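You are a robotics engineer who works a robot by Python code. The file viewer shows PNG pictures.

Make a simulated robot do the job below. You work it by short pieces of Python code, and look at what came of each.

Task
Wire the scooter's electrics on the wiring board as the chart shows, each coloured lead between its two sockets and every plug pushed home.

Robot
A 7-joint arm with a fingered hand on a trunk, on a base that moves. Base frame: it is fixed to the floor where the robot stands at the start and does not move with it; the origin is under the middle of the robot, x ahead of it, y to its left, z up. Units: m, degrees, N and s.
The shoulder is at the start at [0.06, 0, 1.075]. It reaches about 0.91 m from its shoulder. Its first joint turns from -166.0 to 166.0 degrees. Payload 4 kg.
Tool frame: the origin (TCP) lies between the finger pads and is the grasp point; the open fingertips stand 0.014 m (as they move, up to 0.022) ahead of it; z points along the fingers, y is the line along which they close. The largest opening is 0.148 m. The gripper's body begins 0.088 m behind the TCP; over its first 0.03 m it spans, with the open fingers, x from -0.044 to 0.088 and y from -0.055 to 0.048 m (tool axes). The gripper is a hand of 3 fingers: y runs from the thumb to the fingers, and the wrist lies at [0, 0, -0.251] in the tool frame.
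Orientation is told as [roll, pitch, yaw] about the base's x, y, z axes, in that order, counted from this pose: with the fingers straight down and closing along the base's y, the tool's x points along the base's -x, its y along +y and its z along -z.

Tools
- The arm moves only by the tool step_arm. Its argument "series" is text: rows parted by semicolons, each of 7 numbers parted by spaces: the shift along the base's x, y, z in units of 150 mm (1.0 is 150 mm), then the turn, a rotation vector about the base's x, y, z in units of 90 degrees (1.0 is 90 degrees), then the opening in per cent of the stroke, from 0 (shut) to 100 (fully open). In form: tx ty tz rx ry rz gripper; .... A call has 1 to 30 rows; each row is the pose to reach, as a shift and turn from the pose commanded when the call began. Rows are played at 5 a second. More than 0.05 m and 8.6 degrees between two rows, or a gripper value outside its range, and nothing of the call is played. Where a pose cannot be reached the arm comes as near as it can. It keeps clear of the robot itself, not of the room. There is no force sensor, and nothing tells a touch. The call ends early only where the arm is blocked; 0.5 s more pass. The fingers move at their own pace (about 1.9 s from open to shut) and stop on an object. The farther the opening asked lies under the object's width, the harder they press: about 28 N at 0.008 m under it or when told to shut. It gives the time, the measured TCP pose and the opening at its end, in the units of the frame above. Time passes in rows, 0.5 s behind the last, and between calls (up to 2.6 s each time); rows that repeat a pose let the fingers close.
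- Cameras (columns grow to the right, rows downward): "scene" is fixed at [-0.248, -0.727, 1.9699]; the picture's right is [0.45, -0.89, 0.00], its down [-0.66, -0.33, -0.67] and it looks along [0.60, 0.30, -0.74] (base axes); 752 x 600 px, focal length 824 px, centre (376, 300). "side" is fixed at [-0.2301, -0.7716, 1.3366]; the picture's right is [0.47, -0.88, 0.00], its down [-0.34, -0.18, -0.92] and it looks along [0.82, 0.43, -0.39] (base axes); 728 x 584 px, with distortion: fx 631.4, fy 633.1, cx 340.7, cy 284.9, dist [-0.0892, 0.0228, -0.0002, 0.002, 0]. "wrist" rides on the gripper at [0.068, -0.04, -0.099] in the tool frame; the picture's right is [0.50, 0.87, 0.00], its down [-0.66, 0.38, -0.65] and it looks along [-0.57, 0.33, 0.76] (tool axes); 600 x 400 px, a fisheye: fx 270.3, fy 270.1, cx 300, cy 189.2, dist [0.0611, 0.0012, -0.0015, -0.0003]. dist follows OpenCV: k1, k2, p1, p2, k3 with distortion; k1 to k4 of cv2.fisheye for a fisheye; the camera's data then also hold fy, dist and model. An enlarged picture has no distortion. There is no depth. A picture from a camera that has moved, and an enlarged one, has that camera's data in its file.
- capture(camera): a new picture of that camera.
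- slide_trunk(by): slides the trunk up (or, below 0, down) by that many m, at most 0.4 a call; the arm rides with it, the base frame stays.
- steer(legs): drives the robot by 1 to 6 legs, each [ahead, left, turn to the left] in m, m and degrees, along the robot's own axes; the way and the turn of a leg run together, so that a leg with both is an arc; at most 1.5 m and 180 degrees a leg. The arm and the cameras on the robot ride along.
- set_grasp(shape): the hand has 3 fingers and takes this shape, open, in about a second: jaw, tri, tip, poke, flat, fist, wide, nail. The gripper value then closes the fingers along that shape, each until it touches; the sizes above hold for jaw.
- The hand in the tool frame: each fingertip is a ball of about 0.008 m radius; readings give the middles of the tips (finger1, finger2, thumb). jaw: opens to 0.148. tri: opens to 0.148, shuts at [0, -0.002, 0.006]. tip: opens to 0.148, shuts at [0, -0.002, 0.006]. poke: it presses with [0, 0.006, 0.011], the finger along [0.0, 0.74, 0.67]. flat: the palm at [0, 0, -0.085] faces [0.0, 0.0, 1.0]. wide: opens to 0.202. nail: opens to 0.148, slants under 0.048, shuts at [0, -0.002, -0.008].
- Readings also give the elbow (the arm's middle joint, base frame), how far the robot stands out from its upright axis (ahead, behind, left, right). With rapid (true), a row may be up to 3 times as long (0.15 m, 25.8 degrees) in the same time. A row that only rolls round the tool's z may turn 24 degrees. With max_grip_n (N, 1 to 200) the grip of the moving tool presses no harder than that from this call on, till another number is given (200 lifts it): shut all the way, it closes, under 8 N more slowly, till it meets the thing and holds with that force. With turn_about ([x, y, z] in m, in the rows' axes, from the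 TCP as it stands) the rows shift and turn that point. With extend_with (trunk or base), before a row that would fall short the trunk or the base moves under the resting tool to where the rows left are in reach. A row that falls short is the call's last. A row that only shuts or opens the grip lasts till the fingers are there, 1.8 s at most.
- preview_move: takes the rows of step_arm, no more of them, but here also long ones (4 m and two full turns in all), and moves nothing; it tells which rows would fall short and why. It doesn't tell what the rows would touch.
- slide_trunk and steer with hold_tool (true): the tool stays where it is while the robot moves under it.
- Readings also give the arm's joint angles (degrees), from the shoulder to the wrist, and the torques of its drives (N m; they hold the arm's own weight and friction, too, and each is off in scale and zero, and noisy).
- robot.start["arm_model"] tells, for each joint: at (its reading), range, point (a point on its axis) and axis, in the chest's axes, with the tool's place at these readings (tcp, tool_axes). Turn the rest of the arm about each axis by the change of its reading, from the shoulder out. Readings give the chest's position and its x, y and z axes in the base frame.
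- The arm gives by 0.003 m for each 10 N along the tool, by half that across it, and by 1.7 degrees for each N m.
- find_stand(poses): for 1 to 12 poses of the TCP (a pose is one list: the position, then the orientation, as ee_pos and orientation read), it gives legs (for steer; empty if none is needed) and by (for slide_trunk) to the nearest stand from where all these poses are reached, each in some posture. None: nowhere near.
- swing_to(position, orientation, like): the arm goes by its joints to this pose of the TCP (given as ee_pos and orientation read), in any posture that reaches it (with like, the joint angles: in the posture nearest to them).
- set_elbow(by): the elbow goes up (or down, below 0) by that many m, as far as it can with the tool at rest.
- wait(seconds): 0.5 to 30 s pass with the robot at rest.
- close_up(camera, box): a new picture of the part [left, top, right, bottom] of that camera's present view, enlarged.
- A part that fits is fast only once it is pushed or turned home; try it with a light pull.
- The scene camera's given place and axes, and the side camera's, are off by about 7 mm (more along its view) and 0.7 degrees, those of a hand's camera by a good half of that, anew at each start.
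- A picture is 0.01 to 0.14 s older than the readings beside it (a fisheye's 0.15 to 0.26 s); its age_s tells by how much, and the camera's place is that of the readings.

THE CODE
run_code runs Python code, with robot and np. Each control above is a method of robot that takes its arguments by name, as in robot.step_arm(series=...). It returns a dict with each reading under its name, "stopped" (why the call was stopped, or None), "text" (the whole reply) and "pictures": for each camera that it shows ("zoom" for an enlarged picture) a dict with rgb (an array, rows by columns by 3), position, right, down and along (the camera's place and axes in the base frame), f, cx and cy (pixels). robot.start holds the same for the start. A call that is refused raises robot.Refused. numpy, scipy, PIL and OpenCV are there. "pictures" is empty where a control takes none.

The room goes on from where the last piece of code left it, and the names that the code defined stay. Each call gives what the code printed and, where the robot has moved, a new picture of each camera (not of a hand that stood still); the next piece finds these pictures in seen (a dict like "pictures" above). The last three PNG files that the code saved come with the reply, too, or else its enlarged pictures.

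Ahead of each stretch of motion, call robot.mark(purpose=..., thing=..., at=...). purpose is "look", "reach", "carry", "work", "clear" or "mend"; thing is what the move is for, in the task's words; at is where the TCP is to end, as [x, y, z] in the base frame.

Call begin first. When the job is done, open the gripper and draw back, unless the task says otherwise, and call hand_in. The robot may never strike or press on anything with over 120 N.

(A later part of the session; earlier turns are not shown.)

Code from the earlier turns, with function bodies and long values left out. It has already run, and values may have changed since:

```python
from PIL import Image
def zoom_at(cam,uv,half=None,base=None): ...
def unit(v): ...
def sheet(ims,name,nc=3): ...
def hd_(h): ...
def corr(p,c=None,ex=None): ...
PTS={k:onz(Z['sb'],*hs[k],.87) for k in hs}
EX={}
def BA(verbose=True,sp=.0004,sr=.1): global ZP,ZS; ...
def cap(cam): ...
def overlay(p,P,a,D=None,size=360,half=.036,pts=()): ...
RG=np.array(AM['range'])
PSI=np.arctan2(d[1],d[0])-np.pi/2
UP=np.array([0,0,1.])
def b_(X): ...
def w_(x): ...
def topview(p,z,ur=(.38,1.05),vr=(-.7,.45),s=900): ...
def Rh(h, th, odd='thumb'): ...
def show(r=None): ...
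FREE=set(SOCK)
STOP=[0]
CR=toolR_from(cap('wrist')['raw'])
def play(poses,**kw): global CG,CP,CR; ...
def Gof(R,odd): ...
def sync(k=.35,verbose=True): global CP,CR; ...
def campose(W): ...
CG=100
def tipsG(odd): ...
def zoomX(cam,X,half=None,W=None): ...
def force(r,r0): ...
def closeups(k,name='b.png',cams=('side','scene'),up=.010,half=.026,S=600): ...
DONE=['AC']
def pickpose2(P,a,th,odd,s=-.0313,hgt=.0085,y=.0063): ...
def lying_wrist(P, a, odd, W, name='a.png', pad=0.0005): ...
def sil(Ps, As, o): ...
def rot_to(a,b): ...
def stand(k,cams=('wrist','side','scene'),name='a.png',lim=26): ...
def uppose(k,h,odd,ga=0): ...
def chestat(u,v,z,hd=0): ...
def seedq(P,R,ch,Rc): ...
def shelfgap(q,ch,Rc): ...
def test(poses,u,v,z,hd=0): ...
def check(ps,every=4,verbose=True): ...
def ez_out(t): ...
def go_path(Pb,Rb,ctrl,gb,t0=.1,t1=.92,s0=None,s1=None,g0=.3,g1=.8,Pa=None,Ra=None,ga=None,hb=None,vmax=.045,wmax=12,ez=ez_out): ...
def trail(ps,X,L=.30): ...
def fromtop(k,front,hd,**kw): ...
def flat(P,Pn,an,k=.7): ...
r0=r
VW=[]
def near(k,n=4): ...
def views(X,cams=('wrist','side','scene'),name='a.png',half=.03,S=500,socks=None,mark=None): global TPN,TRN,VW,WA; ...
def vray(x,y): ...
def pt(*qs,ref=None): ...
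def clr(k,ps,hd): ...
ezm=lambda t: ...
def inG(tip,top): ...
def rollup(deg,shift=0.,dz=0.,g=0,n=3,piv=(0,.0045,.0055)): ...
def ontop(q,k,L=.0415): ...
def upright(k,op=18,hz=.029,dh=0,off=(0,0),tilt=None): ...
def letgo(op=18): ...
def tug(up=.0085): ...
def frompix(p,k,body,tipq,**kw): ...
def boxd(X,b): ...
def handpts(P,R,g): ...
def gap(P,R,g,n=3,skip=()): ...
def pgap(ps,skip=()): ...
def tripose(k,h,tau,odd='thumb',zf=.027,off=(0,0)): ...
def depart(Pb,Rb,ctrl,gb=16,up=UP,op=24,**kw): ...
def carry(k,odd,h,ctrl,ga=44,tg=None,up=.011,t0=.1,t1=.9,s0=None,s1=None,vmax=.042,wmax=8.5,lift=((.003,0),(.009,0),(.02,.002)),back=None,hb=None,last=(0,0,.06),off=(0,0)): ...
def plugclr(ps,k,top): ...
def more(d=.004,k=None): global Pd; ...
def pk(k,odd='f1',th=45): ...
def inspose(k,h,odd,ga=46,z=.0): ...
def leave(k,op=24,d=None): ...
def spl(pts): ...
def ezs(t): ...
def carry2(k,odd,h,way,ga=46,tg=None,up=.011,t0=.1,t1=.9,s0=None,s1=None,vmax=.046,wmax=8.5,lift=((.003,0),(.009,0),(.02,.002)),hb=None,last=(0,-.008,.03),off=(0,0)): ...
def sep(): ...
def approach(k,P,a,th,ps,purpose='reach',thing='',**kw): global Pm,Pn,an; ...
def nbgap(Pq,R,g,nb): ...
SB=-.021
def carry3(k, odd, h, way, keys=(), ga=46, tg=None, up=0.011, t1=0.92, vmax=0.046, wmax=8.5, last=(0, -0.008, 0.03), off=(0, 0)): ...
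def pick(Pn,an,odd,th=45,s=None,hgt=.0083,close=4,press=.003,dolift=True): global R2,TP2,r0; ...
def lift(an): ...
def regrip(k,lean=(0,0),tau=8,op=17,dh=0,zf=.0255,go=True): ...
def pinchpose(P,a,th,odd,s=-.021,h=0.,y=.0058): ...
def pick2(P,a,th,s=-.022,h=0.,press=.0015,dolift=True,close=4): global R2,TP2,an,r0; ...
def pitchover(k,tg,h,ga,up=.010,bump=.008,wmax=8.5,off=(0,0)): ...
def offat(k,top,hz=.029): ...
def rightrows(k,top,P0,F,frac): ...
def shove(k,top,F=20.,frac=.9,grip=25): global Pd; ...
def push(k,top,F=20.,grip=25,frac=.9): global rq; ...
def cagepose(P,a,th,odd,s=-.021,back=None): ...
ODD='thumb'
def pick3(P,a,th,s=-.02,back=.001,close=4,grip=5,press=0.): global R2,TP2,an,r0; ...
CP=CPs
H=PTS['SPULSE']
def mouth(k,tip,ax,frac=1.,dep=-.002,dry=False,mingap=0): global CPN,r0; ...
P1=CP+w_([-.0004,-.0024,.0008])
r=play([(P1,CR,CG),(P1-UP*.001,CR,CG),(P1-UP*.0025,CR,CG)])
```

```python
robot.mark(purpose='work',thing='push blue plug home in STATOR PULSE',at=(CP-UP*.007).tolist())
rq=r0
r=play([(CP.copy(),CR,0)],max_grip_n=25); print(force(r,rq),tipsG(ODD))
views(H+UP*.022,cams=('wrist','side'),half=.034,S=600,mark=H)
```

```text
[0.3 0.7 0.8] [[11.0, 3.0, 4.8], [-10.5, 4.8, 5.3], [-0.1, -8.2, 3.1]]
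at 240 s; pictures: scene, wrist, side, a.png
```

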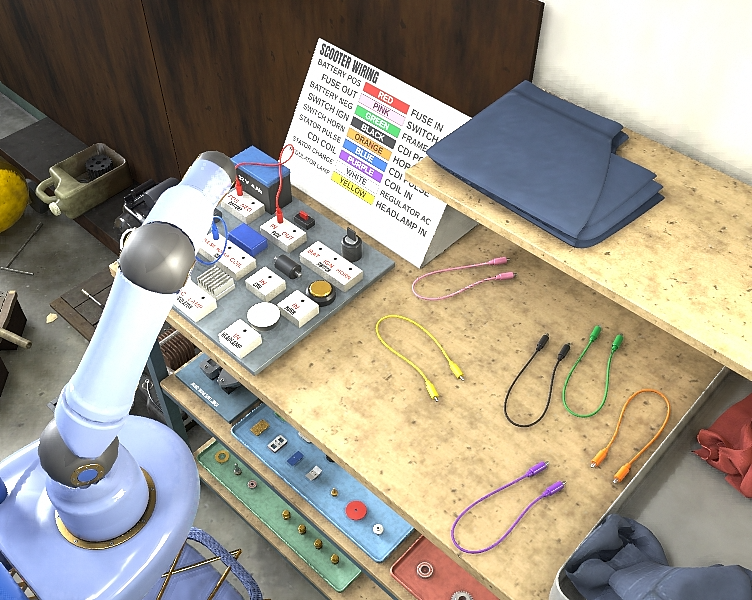

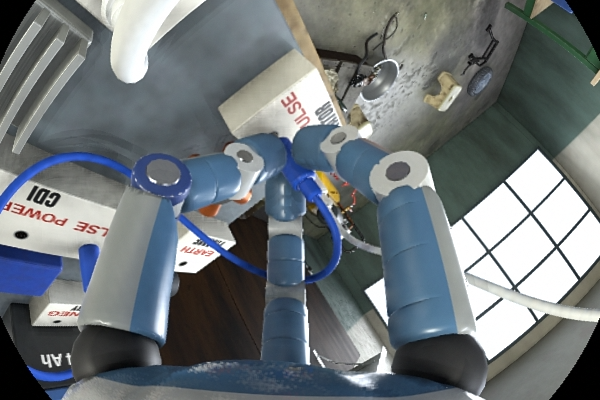

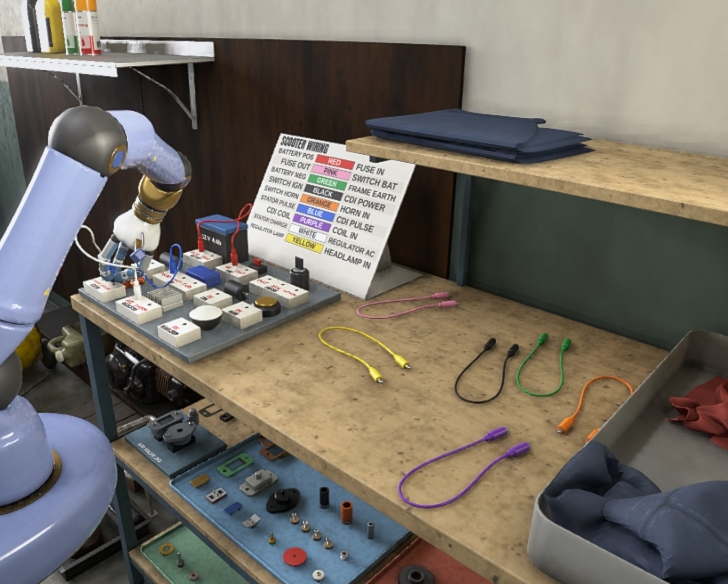

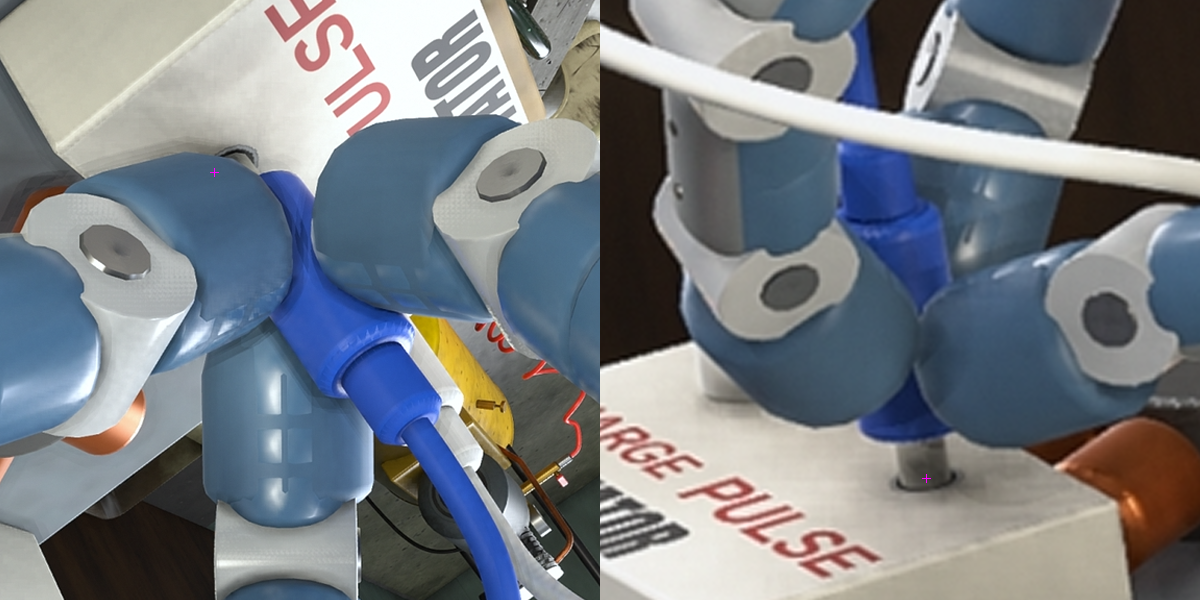

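```python
top=pt((392,434),(871,138),ref=H); top=H+unit(top-H)*.0415
r=shove('SPULSE',top,F=20,frac=.7)
```

```text
point [-0.   1.3 41.4] miss [0.1 0.1]
lean [-0.   1.8] depth 2.2
[('bSTAT', -1), ('plugCHARGE', 17), ('board', 21)]
push F [ 2.   2.1 13.1] gone down 26.4 lag [ 1.7 -1.5  4.9] tips [[9.6, 5.9, 4.6], [-11.2, 4.8, 5.7], [0.9, -4.4, 2.1]]
at 242 s; pictures: scene, wrist, side, b.png
```

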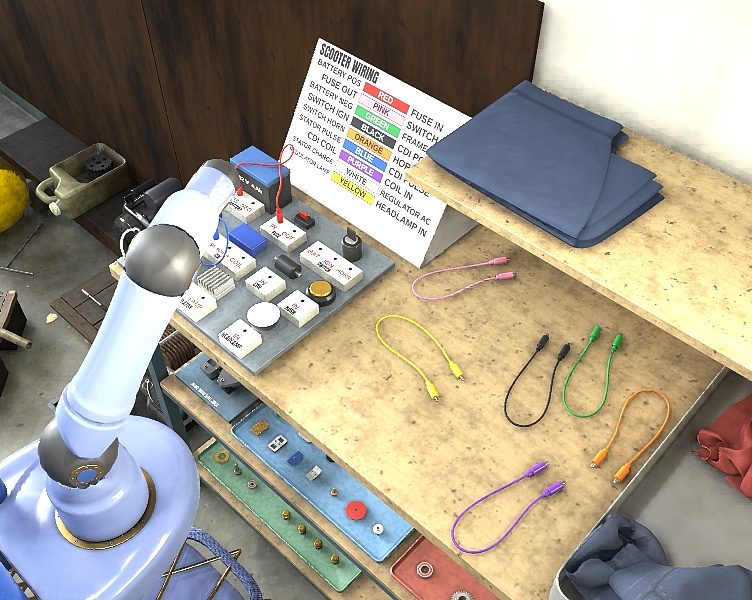

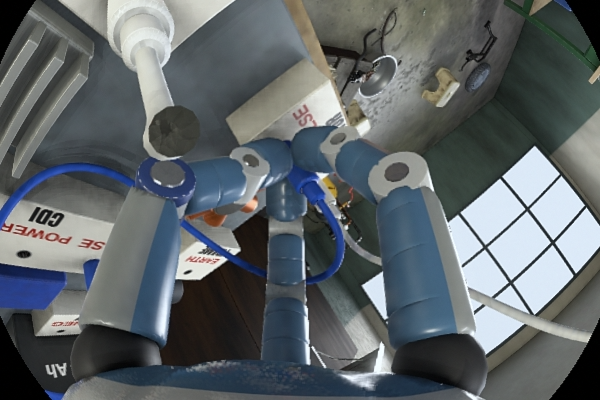

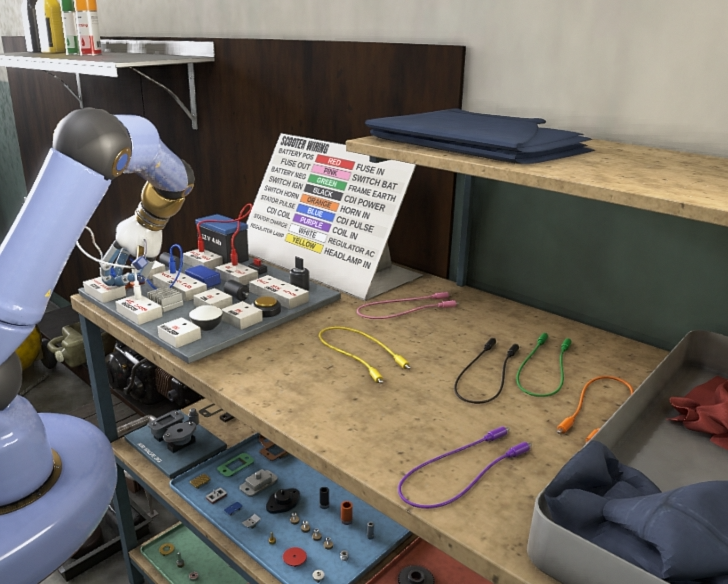

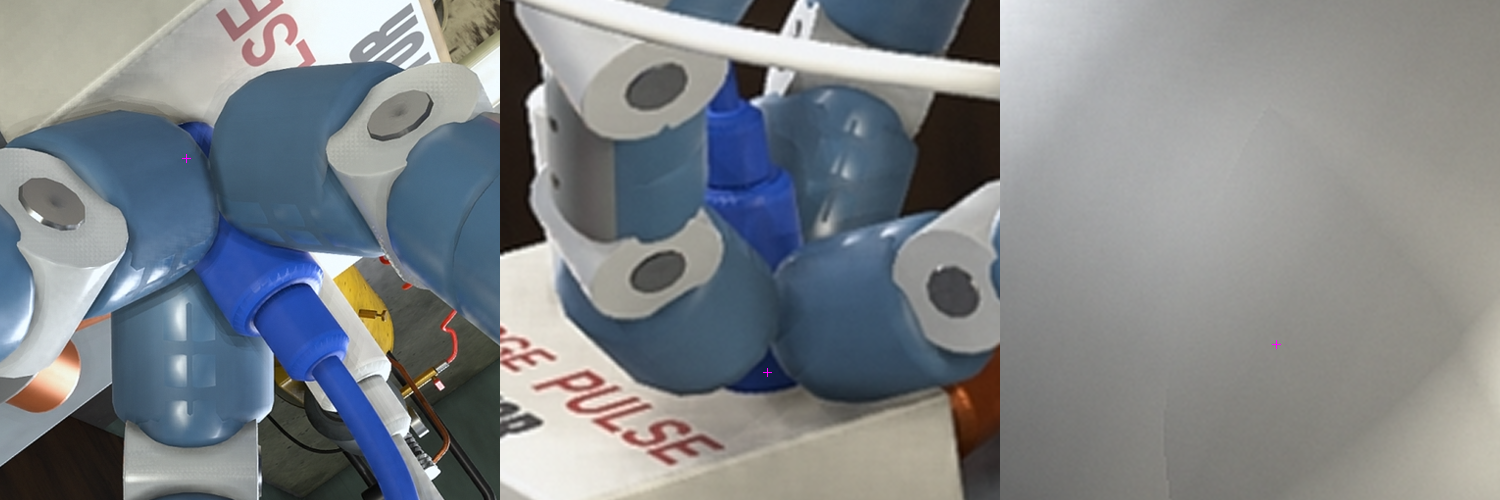

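```python
tug(.0085); print(tipsG(ODD))
views(H+UP*.016,cams=('wrist','side'),half=.03,mark=H,name='a.png')
```

```text
pull F [ 1.4 -1.3 -4.6] rose 1.1 lag [ 1.7 -0.1 -2.5]
[[11.2, 3.5, 5.1], [-10.9, 4.4, 5.1], [0.4, -6.2, 3.0]]
at 242 s; pictures: scene, wrist, side, a.png
```

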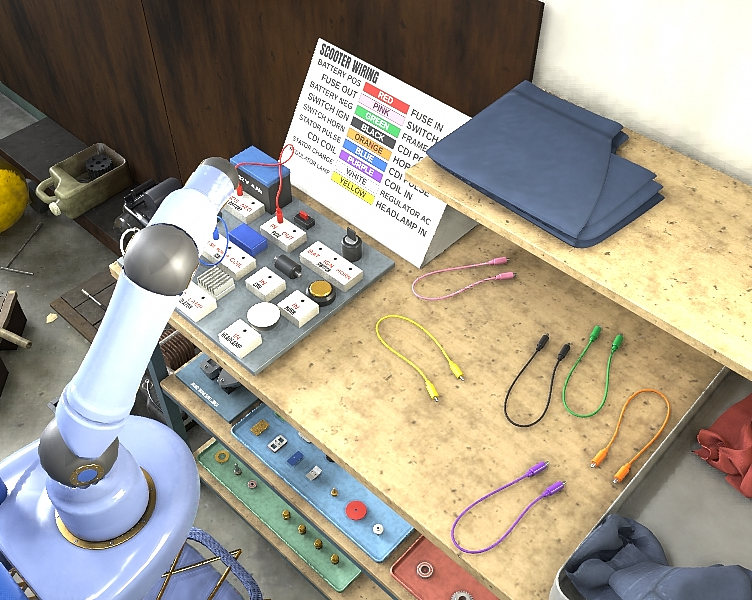

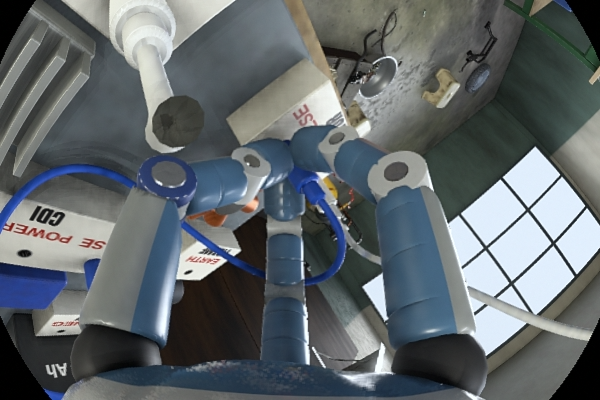

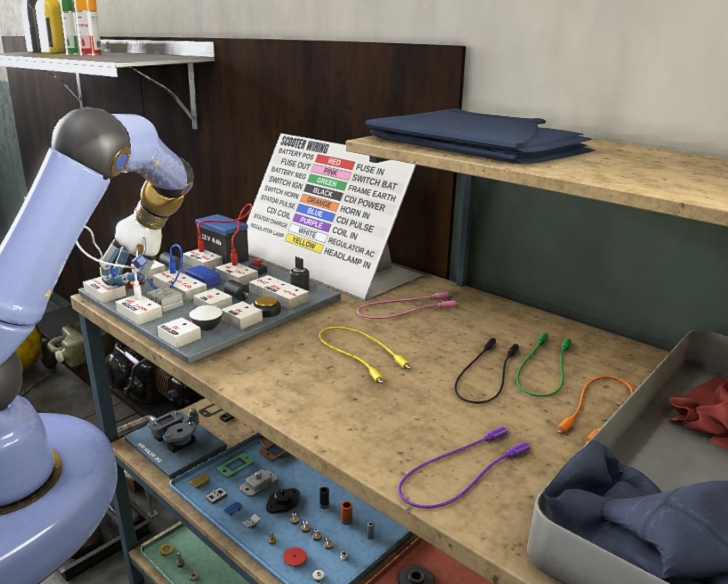

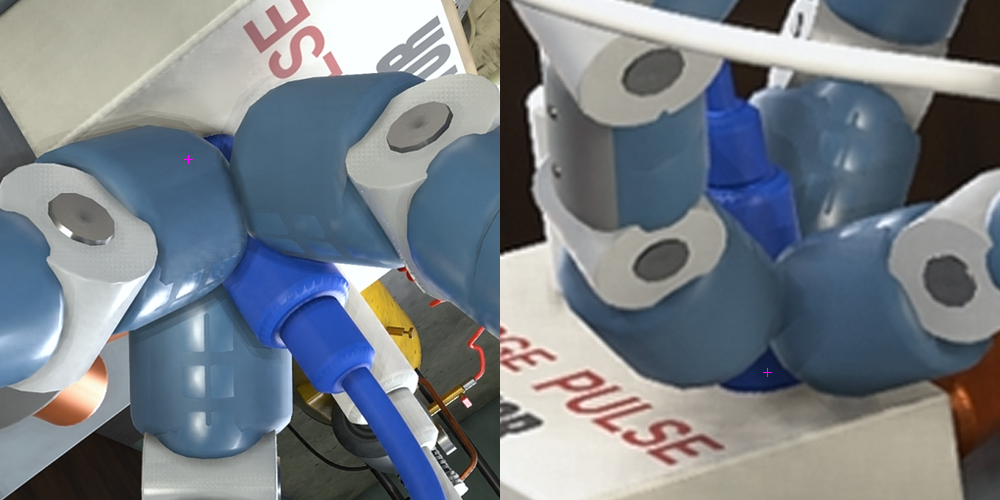

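```python
im=topview(corr(zoom_at('scene',(430,350),110)),ZP,(.52,.80),(-.34,-.03),s=2200); Image.fromarray(im).save('a.png')
Y1,ay1=fromtop('yellow1',(.648,-.265),-110,name='b.png',rng=.012)
Y2,ay2=fromtop('yellow2',(.708,-.268),-110,name='c.png',rng=.012)
```

```text
yellow1 front(b) [ 0.6392 -0.2769  0.8259] hd -116.4 pitch -0.5 0.13 201
yellow2 front(b) [ 0.7028 -0.2803  0.8258] hd -110.0 pitch -0.3 0.01 209
at 242 s; pictures: a.png, b.png, c.png
```

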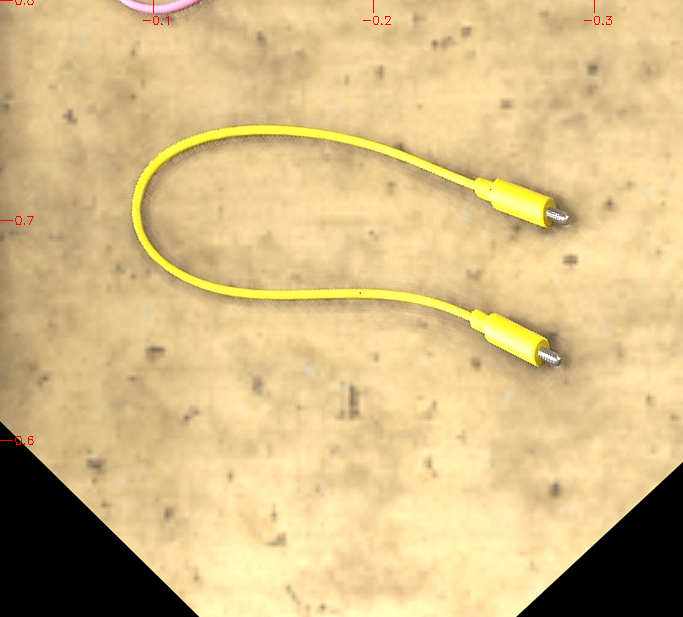

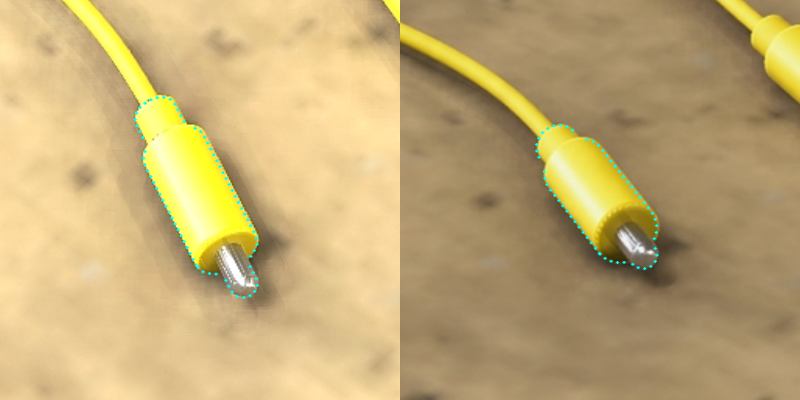

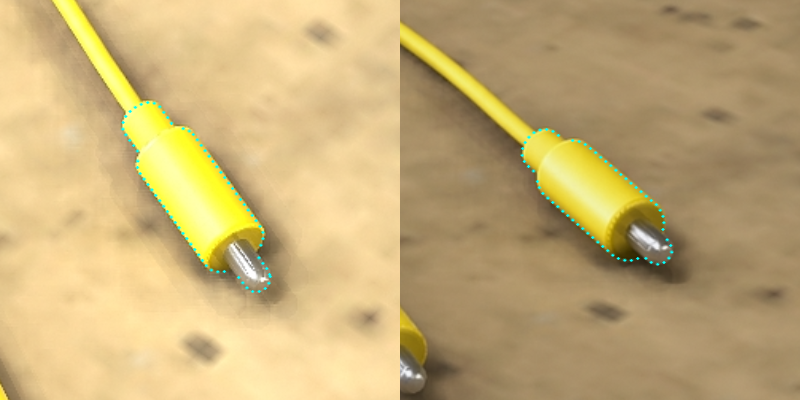

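```python
def depart2(Pb,Rb,ctrl,gb=14,up=None,op=20,rel=-.001,**kw):
    # eases the squeeze, opens while rising, then flies on
    up=unit(-CR[:,2]+UP) if up is None else up; P0=CP+UP*rel
    pre=[(P0,CR,8),(P0+up*.004,CR,op*.75),(P0+up*.012,CR,op),(P0+up*.030,CR,op),(P0+up*.056,CR,op)]; Pl=pre[-1][0]
    kw.setdefault('t0',.1); kw.setdefault('t1',.88); kw.setdefault('s0',.05); kw.setdefault('s1',.93); kw.setdefault('wmax',8.5); kw.setdefault('ez',ezm)
    return pre+go_path(Pb,Rb,[b_(Pl+up*.07)]+list(ctrl),gb,Pa=Pl,ga=op,**kw)
print(SB)
ay1f=unit(ay1*[1,1,0]); Y1f=np.r_[Y1[:2],ZP]
T,R=pickpose2(Y1f,ay1f,45,'thumb',s=SB,hgt=.0083); Pb=T+UP*.03
ps=depart2(Pb,R,[(.60,.02,1.06),(.648,-.26,.98)],gb=14,rel=-.0015); check(ps); pgap(ps)
```

```text
-0.021
   3 [ 23  29  56  97  12  68 -96] [0.51  0.283 0.904] 0.255
   7 [ 24  26  55  88  12  81 -90] [0.526 0.247 0.962] 0.225
   11 [ 19  28  46  70  -3 103 -78] [0.558 0.136 0.998] 0.176
   15 [ 16  32  29  58 -23 113 -82] [ 0.6  -0.03  1.  ] 0.082
   19 [ 13  38  10  59 -37 102 -81] [ 0.633 -0.18   0.958] 0.001
   23 [ 13  43   3  65 -45  89 -66] [ 0.647 -0.251  0.897] 0.004
   26 [ 13  45   3  66 -45  86 -64] [ 0.648 -0.259  0.866] 0.031
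rows 27 ik err 0.0001 shelf gap -0.013 joint margin 2 lowest [33, 34, 40, 57, 81, 92, 103, 115, 127, 139, 149, 158, 163, 164, 162, 158, 151, 141, 130, 116, 102, 86, 71, 57, 44, 33, 26]
least gap ('bSTAT', -3) at row 0 of 27 [-3, -2, 3, 21, 42, 48, 51, 55, 62, 77, 97, 116, 120, 120, 120, 122, 128, 142, 135, 118, 101, 87, 79, 76, 76, 76, 76]
at 242 s; pictures: none, as the robot has not moved
```

```python
print(RG)
for ctrl,kw in (([(.55,.02,1.02),(.58,-.25,.90)],{}),([(.52,.04,1.02),(.57,-.26,.88)],dict(t0=.05,t1=.8)),([(.52,.06,1.0),(.56,-.27,.87)],dict(t0=.05,t1=.85,s0=.2,s1=.95))):
    ps=depart2(Pb,R,ctrl,gb=14,rel=-.0015,**kw); check(ps); pgap(ps)
```

```text
[[-164.  164.]
 [ -84.  118.]
 [-147.  147.]
 [   2.  147.]
 [-164.  164.]
 [-115.  115.]
 [-172.  172.]]
   3 [ 23  29  56  97  12  68 -96] [0.51  0.283 0.904] 0.255
   7 [ 25  25  55  89  12  80 -91] [0.521 0.247 0.958] 0.228
   11 [ 23  24  47  80  -1  98 -79] [0.537 0.137 0.978] 0.186
   15 [ 24  25  35  78 -21 103 -78] [ 0.561 -0.027  0.962] 0.107
   19 [ 23  32  23  78 -41  94 -71] [ 0.594 -0.176  0.917] 0.036
   23 [ 20  41  16  72 -52  89 -59] [ 0.63  -0.249  0.878] 0.029
   26 [ 20  46  15  66 -53  90 -60] [ 0.648 -0.259  0.866] 0.031
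rows 27 ik err 0.0002 shelf gap 0.027 joint margin 12 lowest [33, 34, 40, 57, 81, 92, 102, 112, 121, 129, 135, 139, 138, 134, 127, 119, 109, 98, 86, 74, 63, 53, 45, 38, 32, 28, 26]
least gap ('bSTAT', -3) at row 0 of 27 [-3, -2, 3, 21, 42, 47, 49, 50, 54, 63, 78, 91, 95, 89, 82, 83, 89, 107, 126, 132, 118, 107, 98, 91, 85, 80, 76]
   3 [ 23  29  56  97  12  68 -96] [0.51  0.283 0.904] 0.255
   7 [ 21  25  54  87   9  83 -87] [0.519 0.249 0.958] 0.245
   11 [ 19  23  46  80  -5  99 -76] [0.527 0.142 0.977] 0.215
   15 [ 21  22  34  83 -24 101 -75] [ 0.547 -0.022  0.956] 0.139
   19 [ 21  30  22  85 -46  92 -65] [ 0.584 -0.176  0.908] 0.063
   23 [ 21  41  17  74 -53  89 -58] [ 0.627 -0.251  0.873] 0.034
   26 [ 20  46  17  66 -54  90 -60] [ 0.648 -0.259  0.866] 0.031
rows 27 ik err 0.0002 shelf gap 0.031 joint margin 13 lowest [33, 34, 40, 57, 81, 92, 102, 113, 122, 129, 135, 137, 134, 129, 122, 112, 101, 90, 78, 66, 55, 46, 39, 33, 29, 27, 26]
least gap ('bSTAT', -3) at row 0 of 27 [-3, -2, 3, 21, 42, 47, 50, 51, 54, 62, 72, 83, 95, 84, 76, 74, 80, 98, 117, 123, 124, 112, 102, 94, 87, 80, 76]
   3 [ 23  29  56  97  12  68 -96] [0.51  0.283 0.904] 0.255
   7 [ 22  26  55  88   9  81 -92] [0.519 0.252 0.955] 0.245
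   11 [ 21  23  49  82  -3  96 -85] [0.526 0.158 0.97 ] 0.218
   15 [ 23  22  38  85 -20 100 -81] [0.541 0.003 0.95 ] 0.146
   19 [ 24  29  26  86 -40  92 -72] [ 0.573 -0.154  0.907] 0.066
   23 [ 22  39  19  77 -53  88 -60] [ 0.616 -0.245  0.874] 0.041
   27 [ 21  46  17  66 -54  90 -60] [ 0.648 -0.259  0.866] 0.031
rows 28 ik err 0.0002 shelf gap 0.031 joint margin 15 lowest [33, 34, 40, 57, 81, 91, 101, 110, 117, 123, 128, 130, 129, 124, 116, 107, 97, 86, 75, 64, 54, 46, 39, 33, 30, 28, 26, 26]
least gap ('bSTAT', -3) at row 0 of 28 [-3, -2, 3, 21, 42, 47, 50, 51, 51, 56, 66, 70, 86, 81, 71, 62, 66, 75, 96, 117, 127, 124, 113, 104, 96, 88, 81, 76]
at 242 s; pictures: none, as the robot has not moved
```

```python
ps=depart2(Pb,R,[(.52,.04,1.02),(.58,-.26,.89)],gb=14,rel=-.0015,t0=.05,t1=.8); check(ps,verbose=False)
robot.mark(purpose='clear',thing='blue plug in STATOR PULSE',at=ps[4][0].tolist())
r=play(ps[:1]); DONE.append('SPULSE'); FREE.remove('SPULSE')
robot.mark(purpose='reach',thing='first yellow plug',at=T.tolist())
r=play(ps[1:]); show(); W=sync(); Pn,an=lying_wrist(Y1f,ay1f,ODD,W,name='c.png')
closeups('SPULSE',S=400)
```

```text
rows 27 ik err 0.0002 shelf gap 0.031 joint margin 12 lowest [33, 34, 40, 57, 81, 92, 102, 113, 122, 130, 136, 138, 136, 131, 124, 115, 105, 93, 82, 70, 60, 50, 42, 35, 31, 28, 26]
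t 248.6 tcp(b) [ 0.6493 -0.259   0.8654] ori [-44.8, 0.1, -42.3] open 0.0207 q [21.4, 46.2, 18.4, 66.4, -54.5, 90.5, -59.7] elbow [ 0.4106 -0.0721  1.1233] chest [0.1    0.0147 0.9144]
tips [ 15.7   9.9   5.8 -16.3  10.4   5.6  -0.1 -18.7   6.6] tau [-0.13, -25.62, 1.08, -4.97, -0.58, 0.58, -0.09]
err mm [-0.1 -0.3 -0.6] deg [ 0.21 -0.04  0.14]
wrist sees it off by [-0.4 -0.9  0. ] turn 19.7 0.06 13
at 249 s; pictures: scene, wrist, side, c.png, b.png
```

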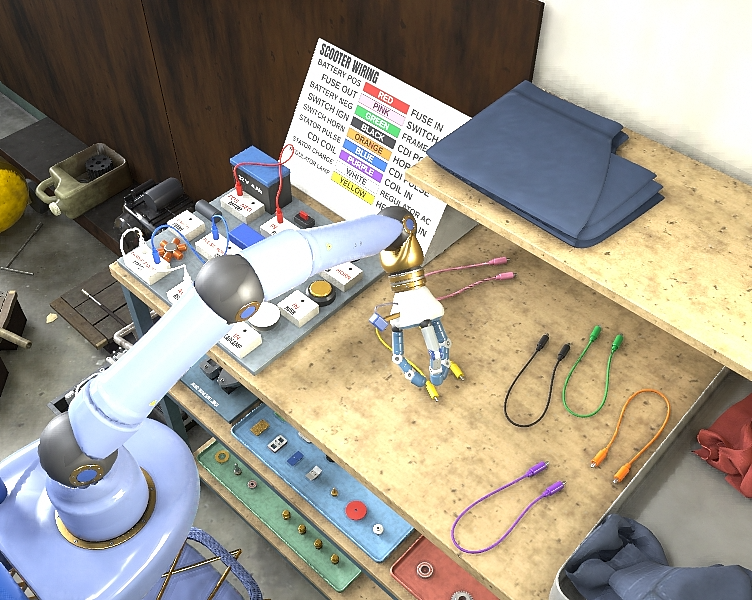

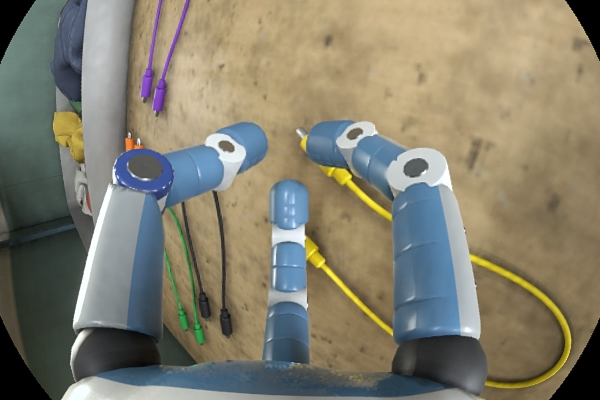

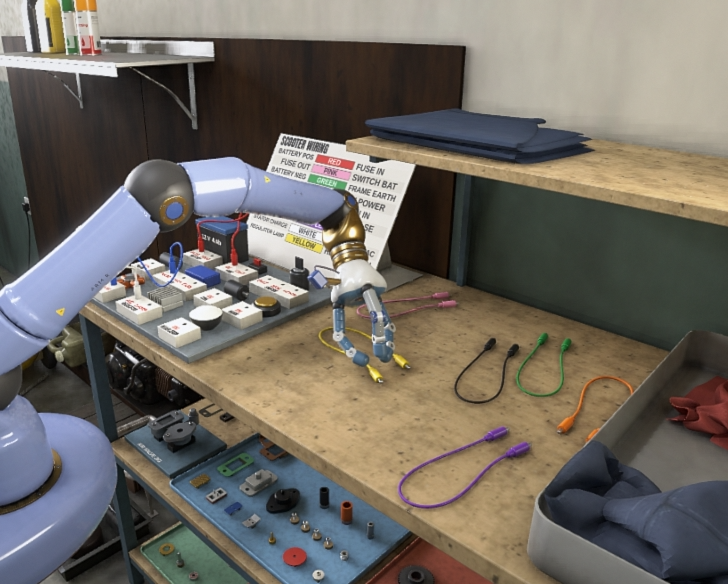

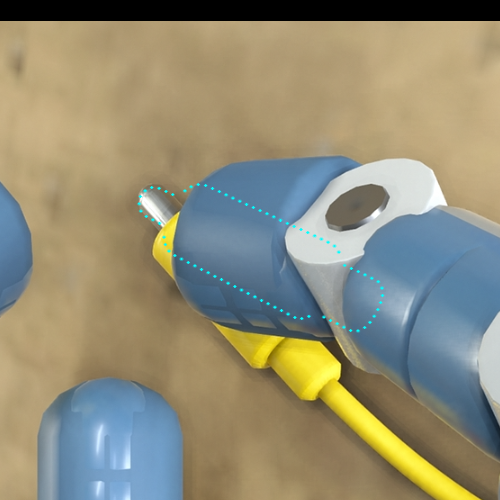

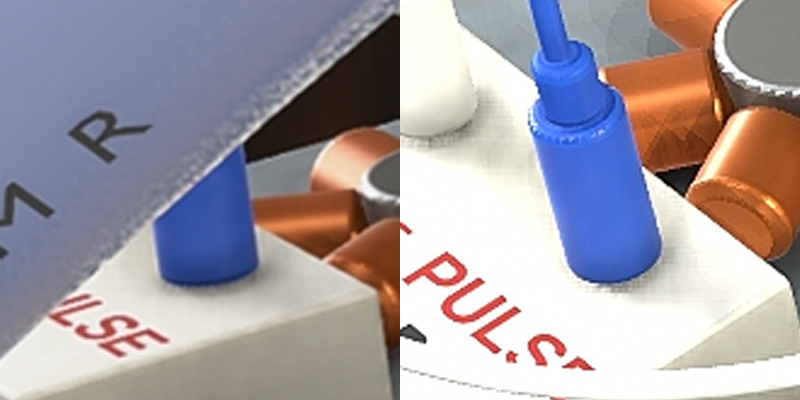

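```python
TP,TR=campose(W); p=zoomX('wrist',Y1f-ay1f*.016,half=70,W=W); Pq=Y1+(TP-CP)*0
print(b_(TP-CP)*1000)
sheet([overlay(p,Y1f,ay1f,size=600,half=.035),overlay(p,Y1,ay1,size=600,half=.035)],'a.png',2)
```

```text
[-1.0637 -0.0966 -0.4734]
at 249 s; pictures: a.png
```

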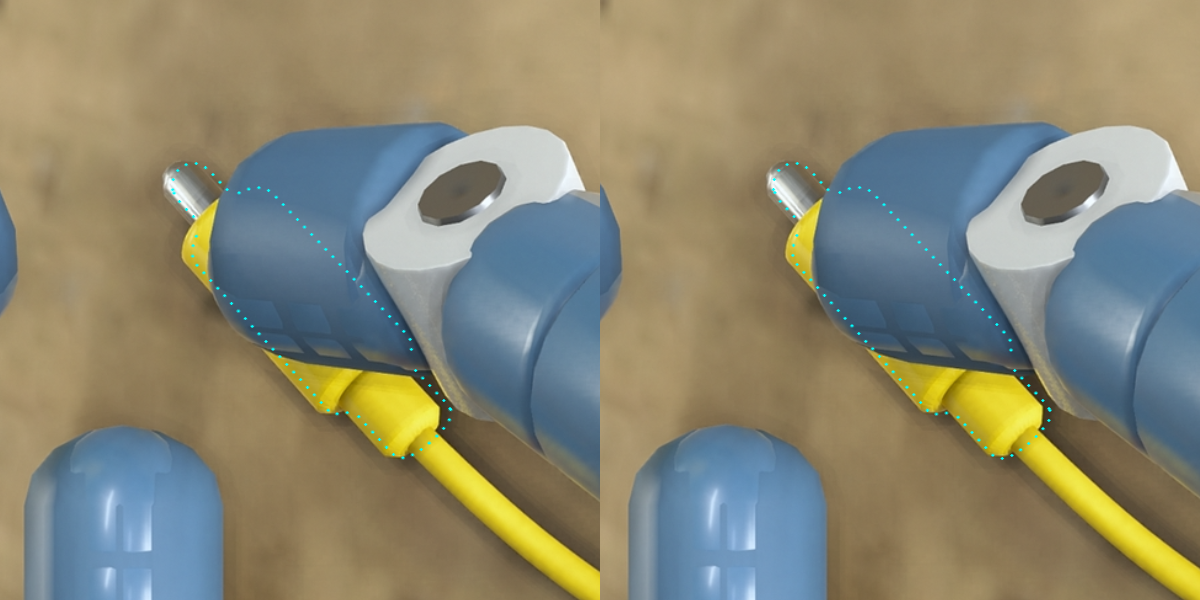

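```python
Pm=Y1f+hd_(np.radians(-26)+PSI)*.0012; an=ay1f
pick(Pm,an,ODD,th=45)
```

```text
tcp-cmd [1.1 1.9 3.1] F [0.2 0.8 5.7] tips [[10.9, 4.1, 5.3], [-12.1, 3.0, 4.6], [0.5, -10.7, 5.1]] open 0.0106 sep 23.0
lifted: tips [[10.8, 4.9, 4.4], [-12.2, 5.1, 5.1], [-0.5, -8.4, 3.9]] open 0.0094 sep 23.0
at 252 s; pictures: scene, wrist, side, b.png, a.png
```

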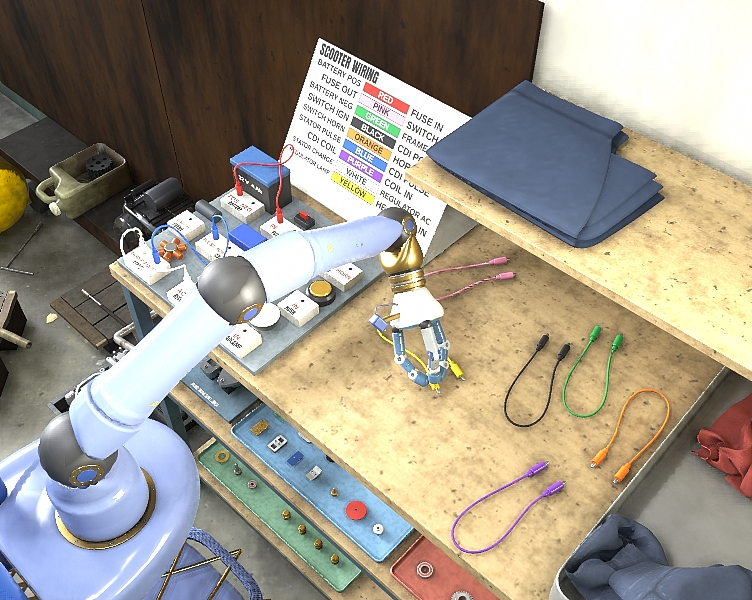

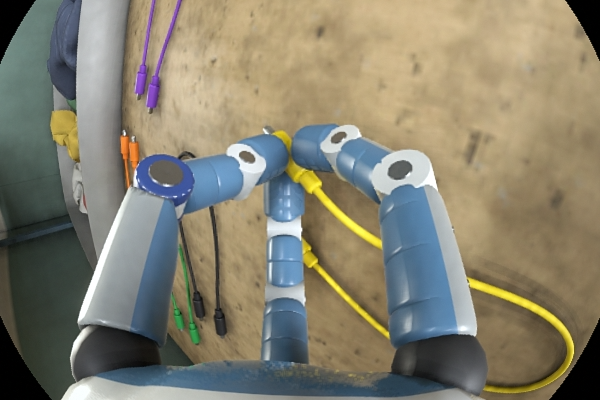

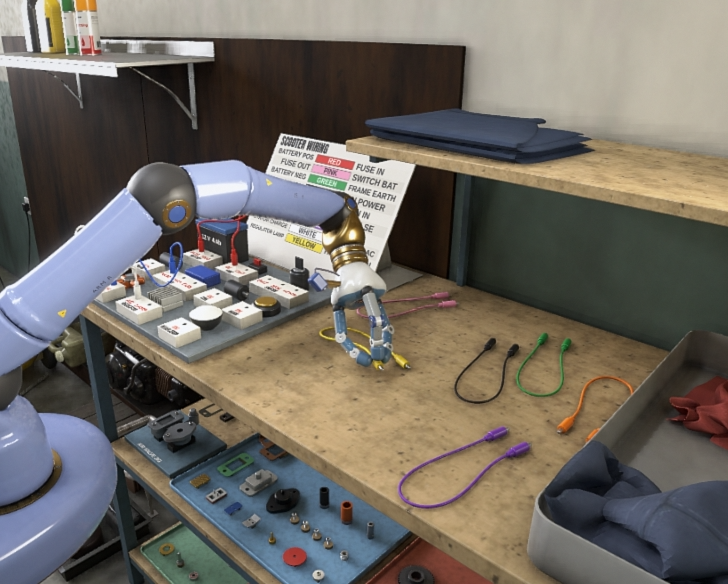

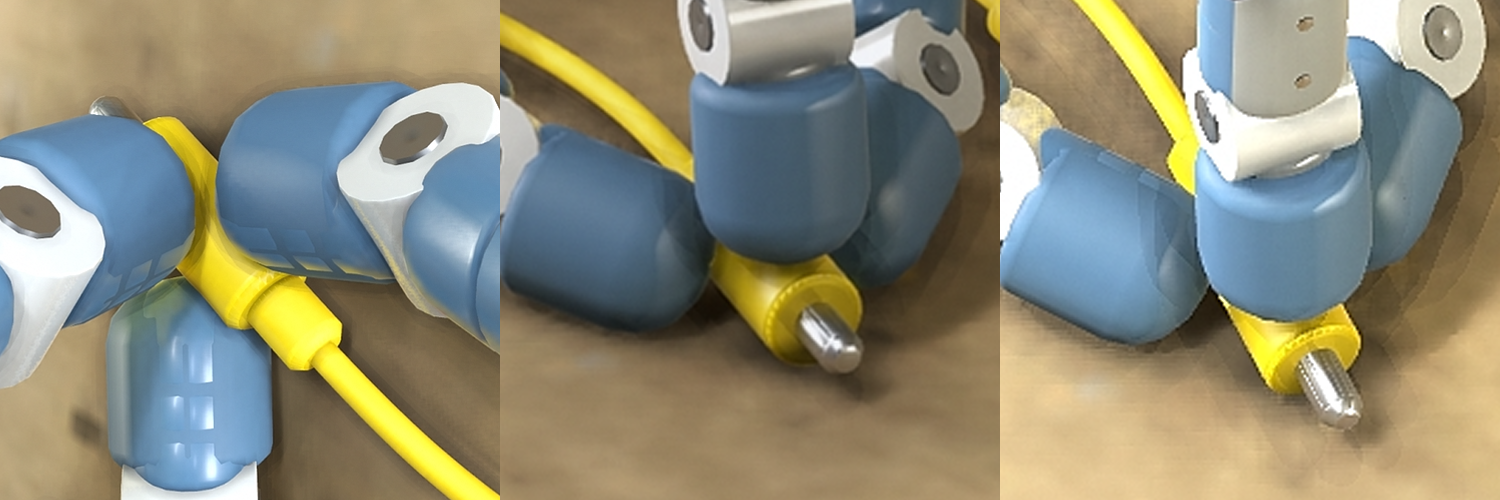

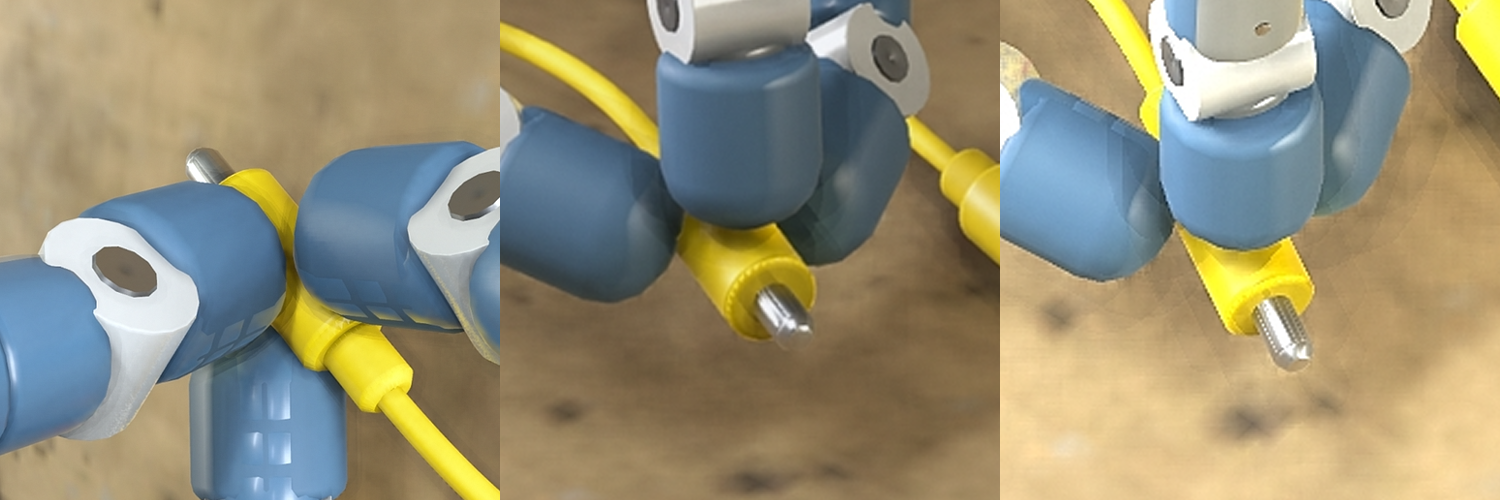

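```python
tip=pt((193,154),(797,331),(1298,359)); 
def topby(q,tip,sg=-1,L=.0437):
    o,d=vray(*q); w=o-tip; b=w@d; disc=b*b-(w@w-L*L); return o+d*(-b+sg*np.sqrt(max(disc,0)))
top=topby((390,392),tip); tg,al=inG(tip,top)
for h in (-40,-55,-70,-150):
    R=Rh(h,-48,'thumb'); T=PTS['HEADIN']-UP*.003-Gof(R,'thumb')@tg; print(h,gap(T,R,4,n=4),gap(T,R,16,n=3))
ps=carry3('HEADIN','thumb',-48,[(.615,-.215,.885),(.56,-.10,.915)],keys=[(.5,-85,-18)],ga=46,tg=tg,last=(.004,-.016,.022),up=.009); check(ps); pgap(ps); trail(ps,Y2-ay2*.035)
```

```text
point [ 636.3 -283.7  849. ] miss [0.7 0.2 0.6]
tip in hand [ -0.6 -14.3  29.1] alpha 41.1 beta -2.0 len 43.7
-40 [('lamp', -3), ('bHEAD', 7), ('bHORN', 21), ('board', 28)] [('lamp', -8), ('bHEAD', 1), ('bHORN', 15)]
-55 [('lamp', 1), ('bHEAD', 6), ('board', 28), ('bHORN', 34)] [('lamp', -1), ('bHEAD', 0), ('board', 22)]
-70 [('bHEAD', 6), ('lamp', 6), ('board', 28), ('bHORN', 51)] [('bHEAD', 0), ('lamp', 6), ('board', 22)]
-150 [('bHEAD', 6), ('lamp', 16), ('board', 28), ('bHORN', 77)] [('bHEAD', 0), ('lamp', 16), ('board', 22)]
   3 [ 39  33  32  79 -35  80 -74] [ 0.617 -0.218  0.884] 0.048
   7 [ 56  26  43  87 -12  77 -98] [ 0.584 -0.158  0.903] 0.111
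   11 [  63   26   51   90    0   82 -114] [ 0.558 -0.094  0.916] 0.124
   15 [  57   36   56   85    1   98 -123] [ 0.532 -0.029  0.927] 0.077
   19 [  54   39   59   90    4   97 -125] [0.513 0.027 0.916] 0.071
   22 [  53   40   59   93    3   94 -125] [0.51  0.039 0.897] 0.08
rows 23 ik err 0.0001 shelf gap 0.019 joint margin 15 lowest [26, 32, 40, 47, 53, 58, 63, 66, 69, 72, 74, 77, 80, 83, 85, 87, 87, 85, 81, 74, 67, 60, 56]
least gap ('lamp', 11) at row 22 of 23 [87, 110, 142, 160, 158, 151, 142, 134, 124, 112, 101, 92, 83, 77, 68, 61, 53, 45, 38, 30, 22, 15, 11]
other boot ends near [ 0.679 -0.201] heading -55
at 252 s; pictures: none, as the robot has not moved
```

```python
H=PTS['HEADIN']
ps=carry3('HEADIN','thumb',-80,[(.612,-.222,.878),(.555,-.11,.908)],keys=[(.5,-100,-12)],ga=44,tg=tg,last=(.003,-.018,.02),up=.008); check(ps); pgap(ps); trail(ps,Y2-ay2*.035)
robot.mark(purpose='carry',thing='yellow plug to HEADLAMP IN',at=ps[-1][0].tolist())
r=play(ps); print(sep(),tipsG(ODD)); show()
views(H+UP*.022,half=.034,socks=near('HEADIN'),mark=H)
```

```text
3 [ 41  28  32  86 -33  74 -70] [ 0.603 -0.209  0.883] 0.074
   7 [ 60  18  43  97  -5  70 -94] [ 0.565 -0.135  0.902] 0.144
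   11 [  66   21   50   98   12   81 -111] [ 0.534 -0.057  0.92 ] 0.151
   15 [  69   22   56  107   22   80 -120] [0.508 0.017 0.918] 0.163
   18 [  68   22   56  111   23   75 -121] [0.504 0.037 0.896] 0.17
rows 19 ik err 0.0002 shelf gap 0.027 joint margin 27 lowest [26, 32, 39, 46, 52, 57, 62, 66, 69, 73, 77, 80, 82, 83, 82, 76, 68, 60, 55]
least gap ('lamp', 16) at row 18 of 19 [91, 120, 156, 150, 144, 134, 122, 112, 101, 90, 83, 74, 63, 55, 46, 37, 28, 20, 16]
other boot ends near [ 0.677 -0.2  ] heading -54
22.667598020081442 [[10.8, 4.9, 4.4], [-11.8, 3.4, 5.3], [0.2, -7.3, 4.5]]
t 255.7 tcp(b) [0.5032 0.0373 0.8967] ori [44.0, 0.0, -6.0] open 0.0097 q [67.6, 22.1, 55.6, 110.8, 23.1, 75.4, -120.9] elbow [ 0.2467 -0.1082  1.2197] chest [0.1    0.0147 0.9141]
tips [ 10.8   4.9   4.4 -11.8   3.4   5.3   0.2  -7.3   4.5] tau [0.46, -12.84, 2.89, -4.34, 0.66, 0.45, -0.06]
HEADIN 1.4 ok; LAMP 2.3 NO; HORNIN -; COILIN 3.1 ok;
at 256 s; pictures: scene, wrist, side, a.png
```

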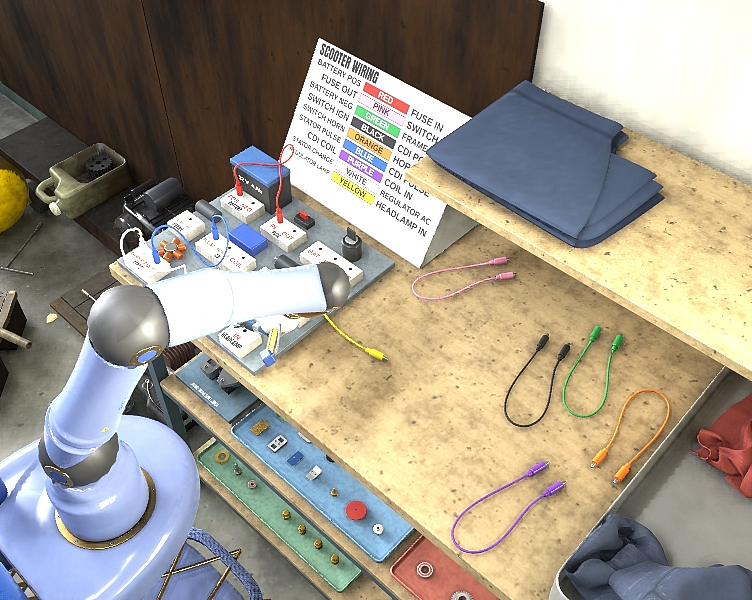

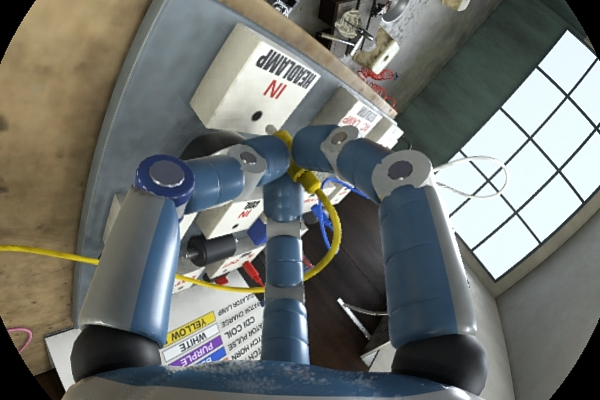

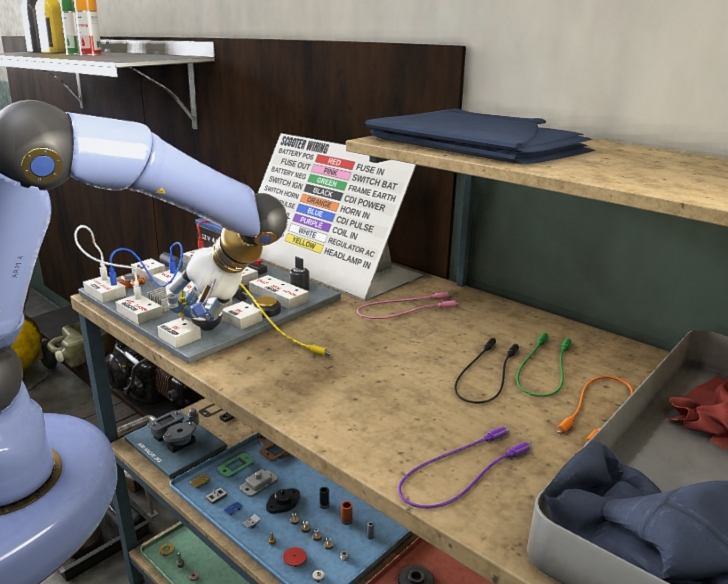

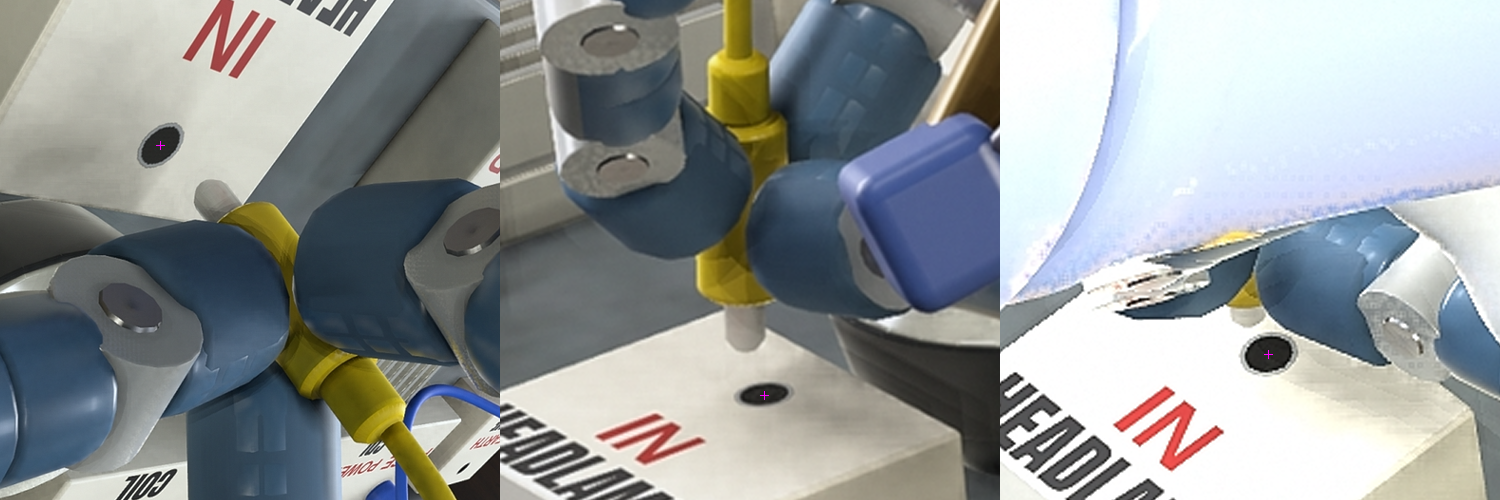

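```python
c=pt((210,194),(746,337),(1248,312),ref=H); top=pt((386,422),(738,60),ref=H); ax=unit(c-top); tip=c+ax*.002; inG(tip,top)
print(np.degrees(np.arctan(b_(-ax)[:2]/-ax[2]))); mouth('HEADIN',tip,ax,1.,dry=True)
```

```text
point [-0.7  1.8  9.2] miss [1.2 0.7 0.5]
point [-3.7 -9.4 55.2] miss [1. 1.]
tip in hand [ -0.7 -13.2  35. ] alpha 31.2 beta -5.9 len 49.4
[ -3.8137 -13.614 ]
[('lamp', 11), ('bHEAD', 14), ('board', 36)] tilt 32
not moved
at 256 s; pictures: none, as the robot has not moved
```

```python
pt((746,337),(1248,312),ref=H); pt((210,194),(746,337),ref=H)
print(EX[STOP[0]])
```

```text
point [-0.8  1.9  8.4] miss [0. 0.]
point [3.4 9.4 4.7] miss [0.4 0.4]
[-0.001  -0.0025  0.0026  0.0004 -0.0032 -0.0003]
at 256 s; pictures: none, as the robot has not moved
```

```python
views(H+UP*.022,half=.034,socks=['HEADIN'],mark=H); print(EX[STOP[0]]); W_=cap('wrist'); print(W_.get('age_s'))
```

```text
HEADIN 1.4 ok; 
[ 0.0011 -0.0001  0.0006  0.0001 -0.0003 -0.0002]
0.208
at 256 s; pictures: a.png
```

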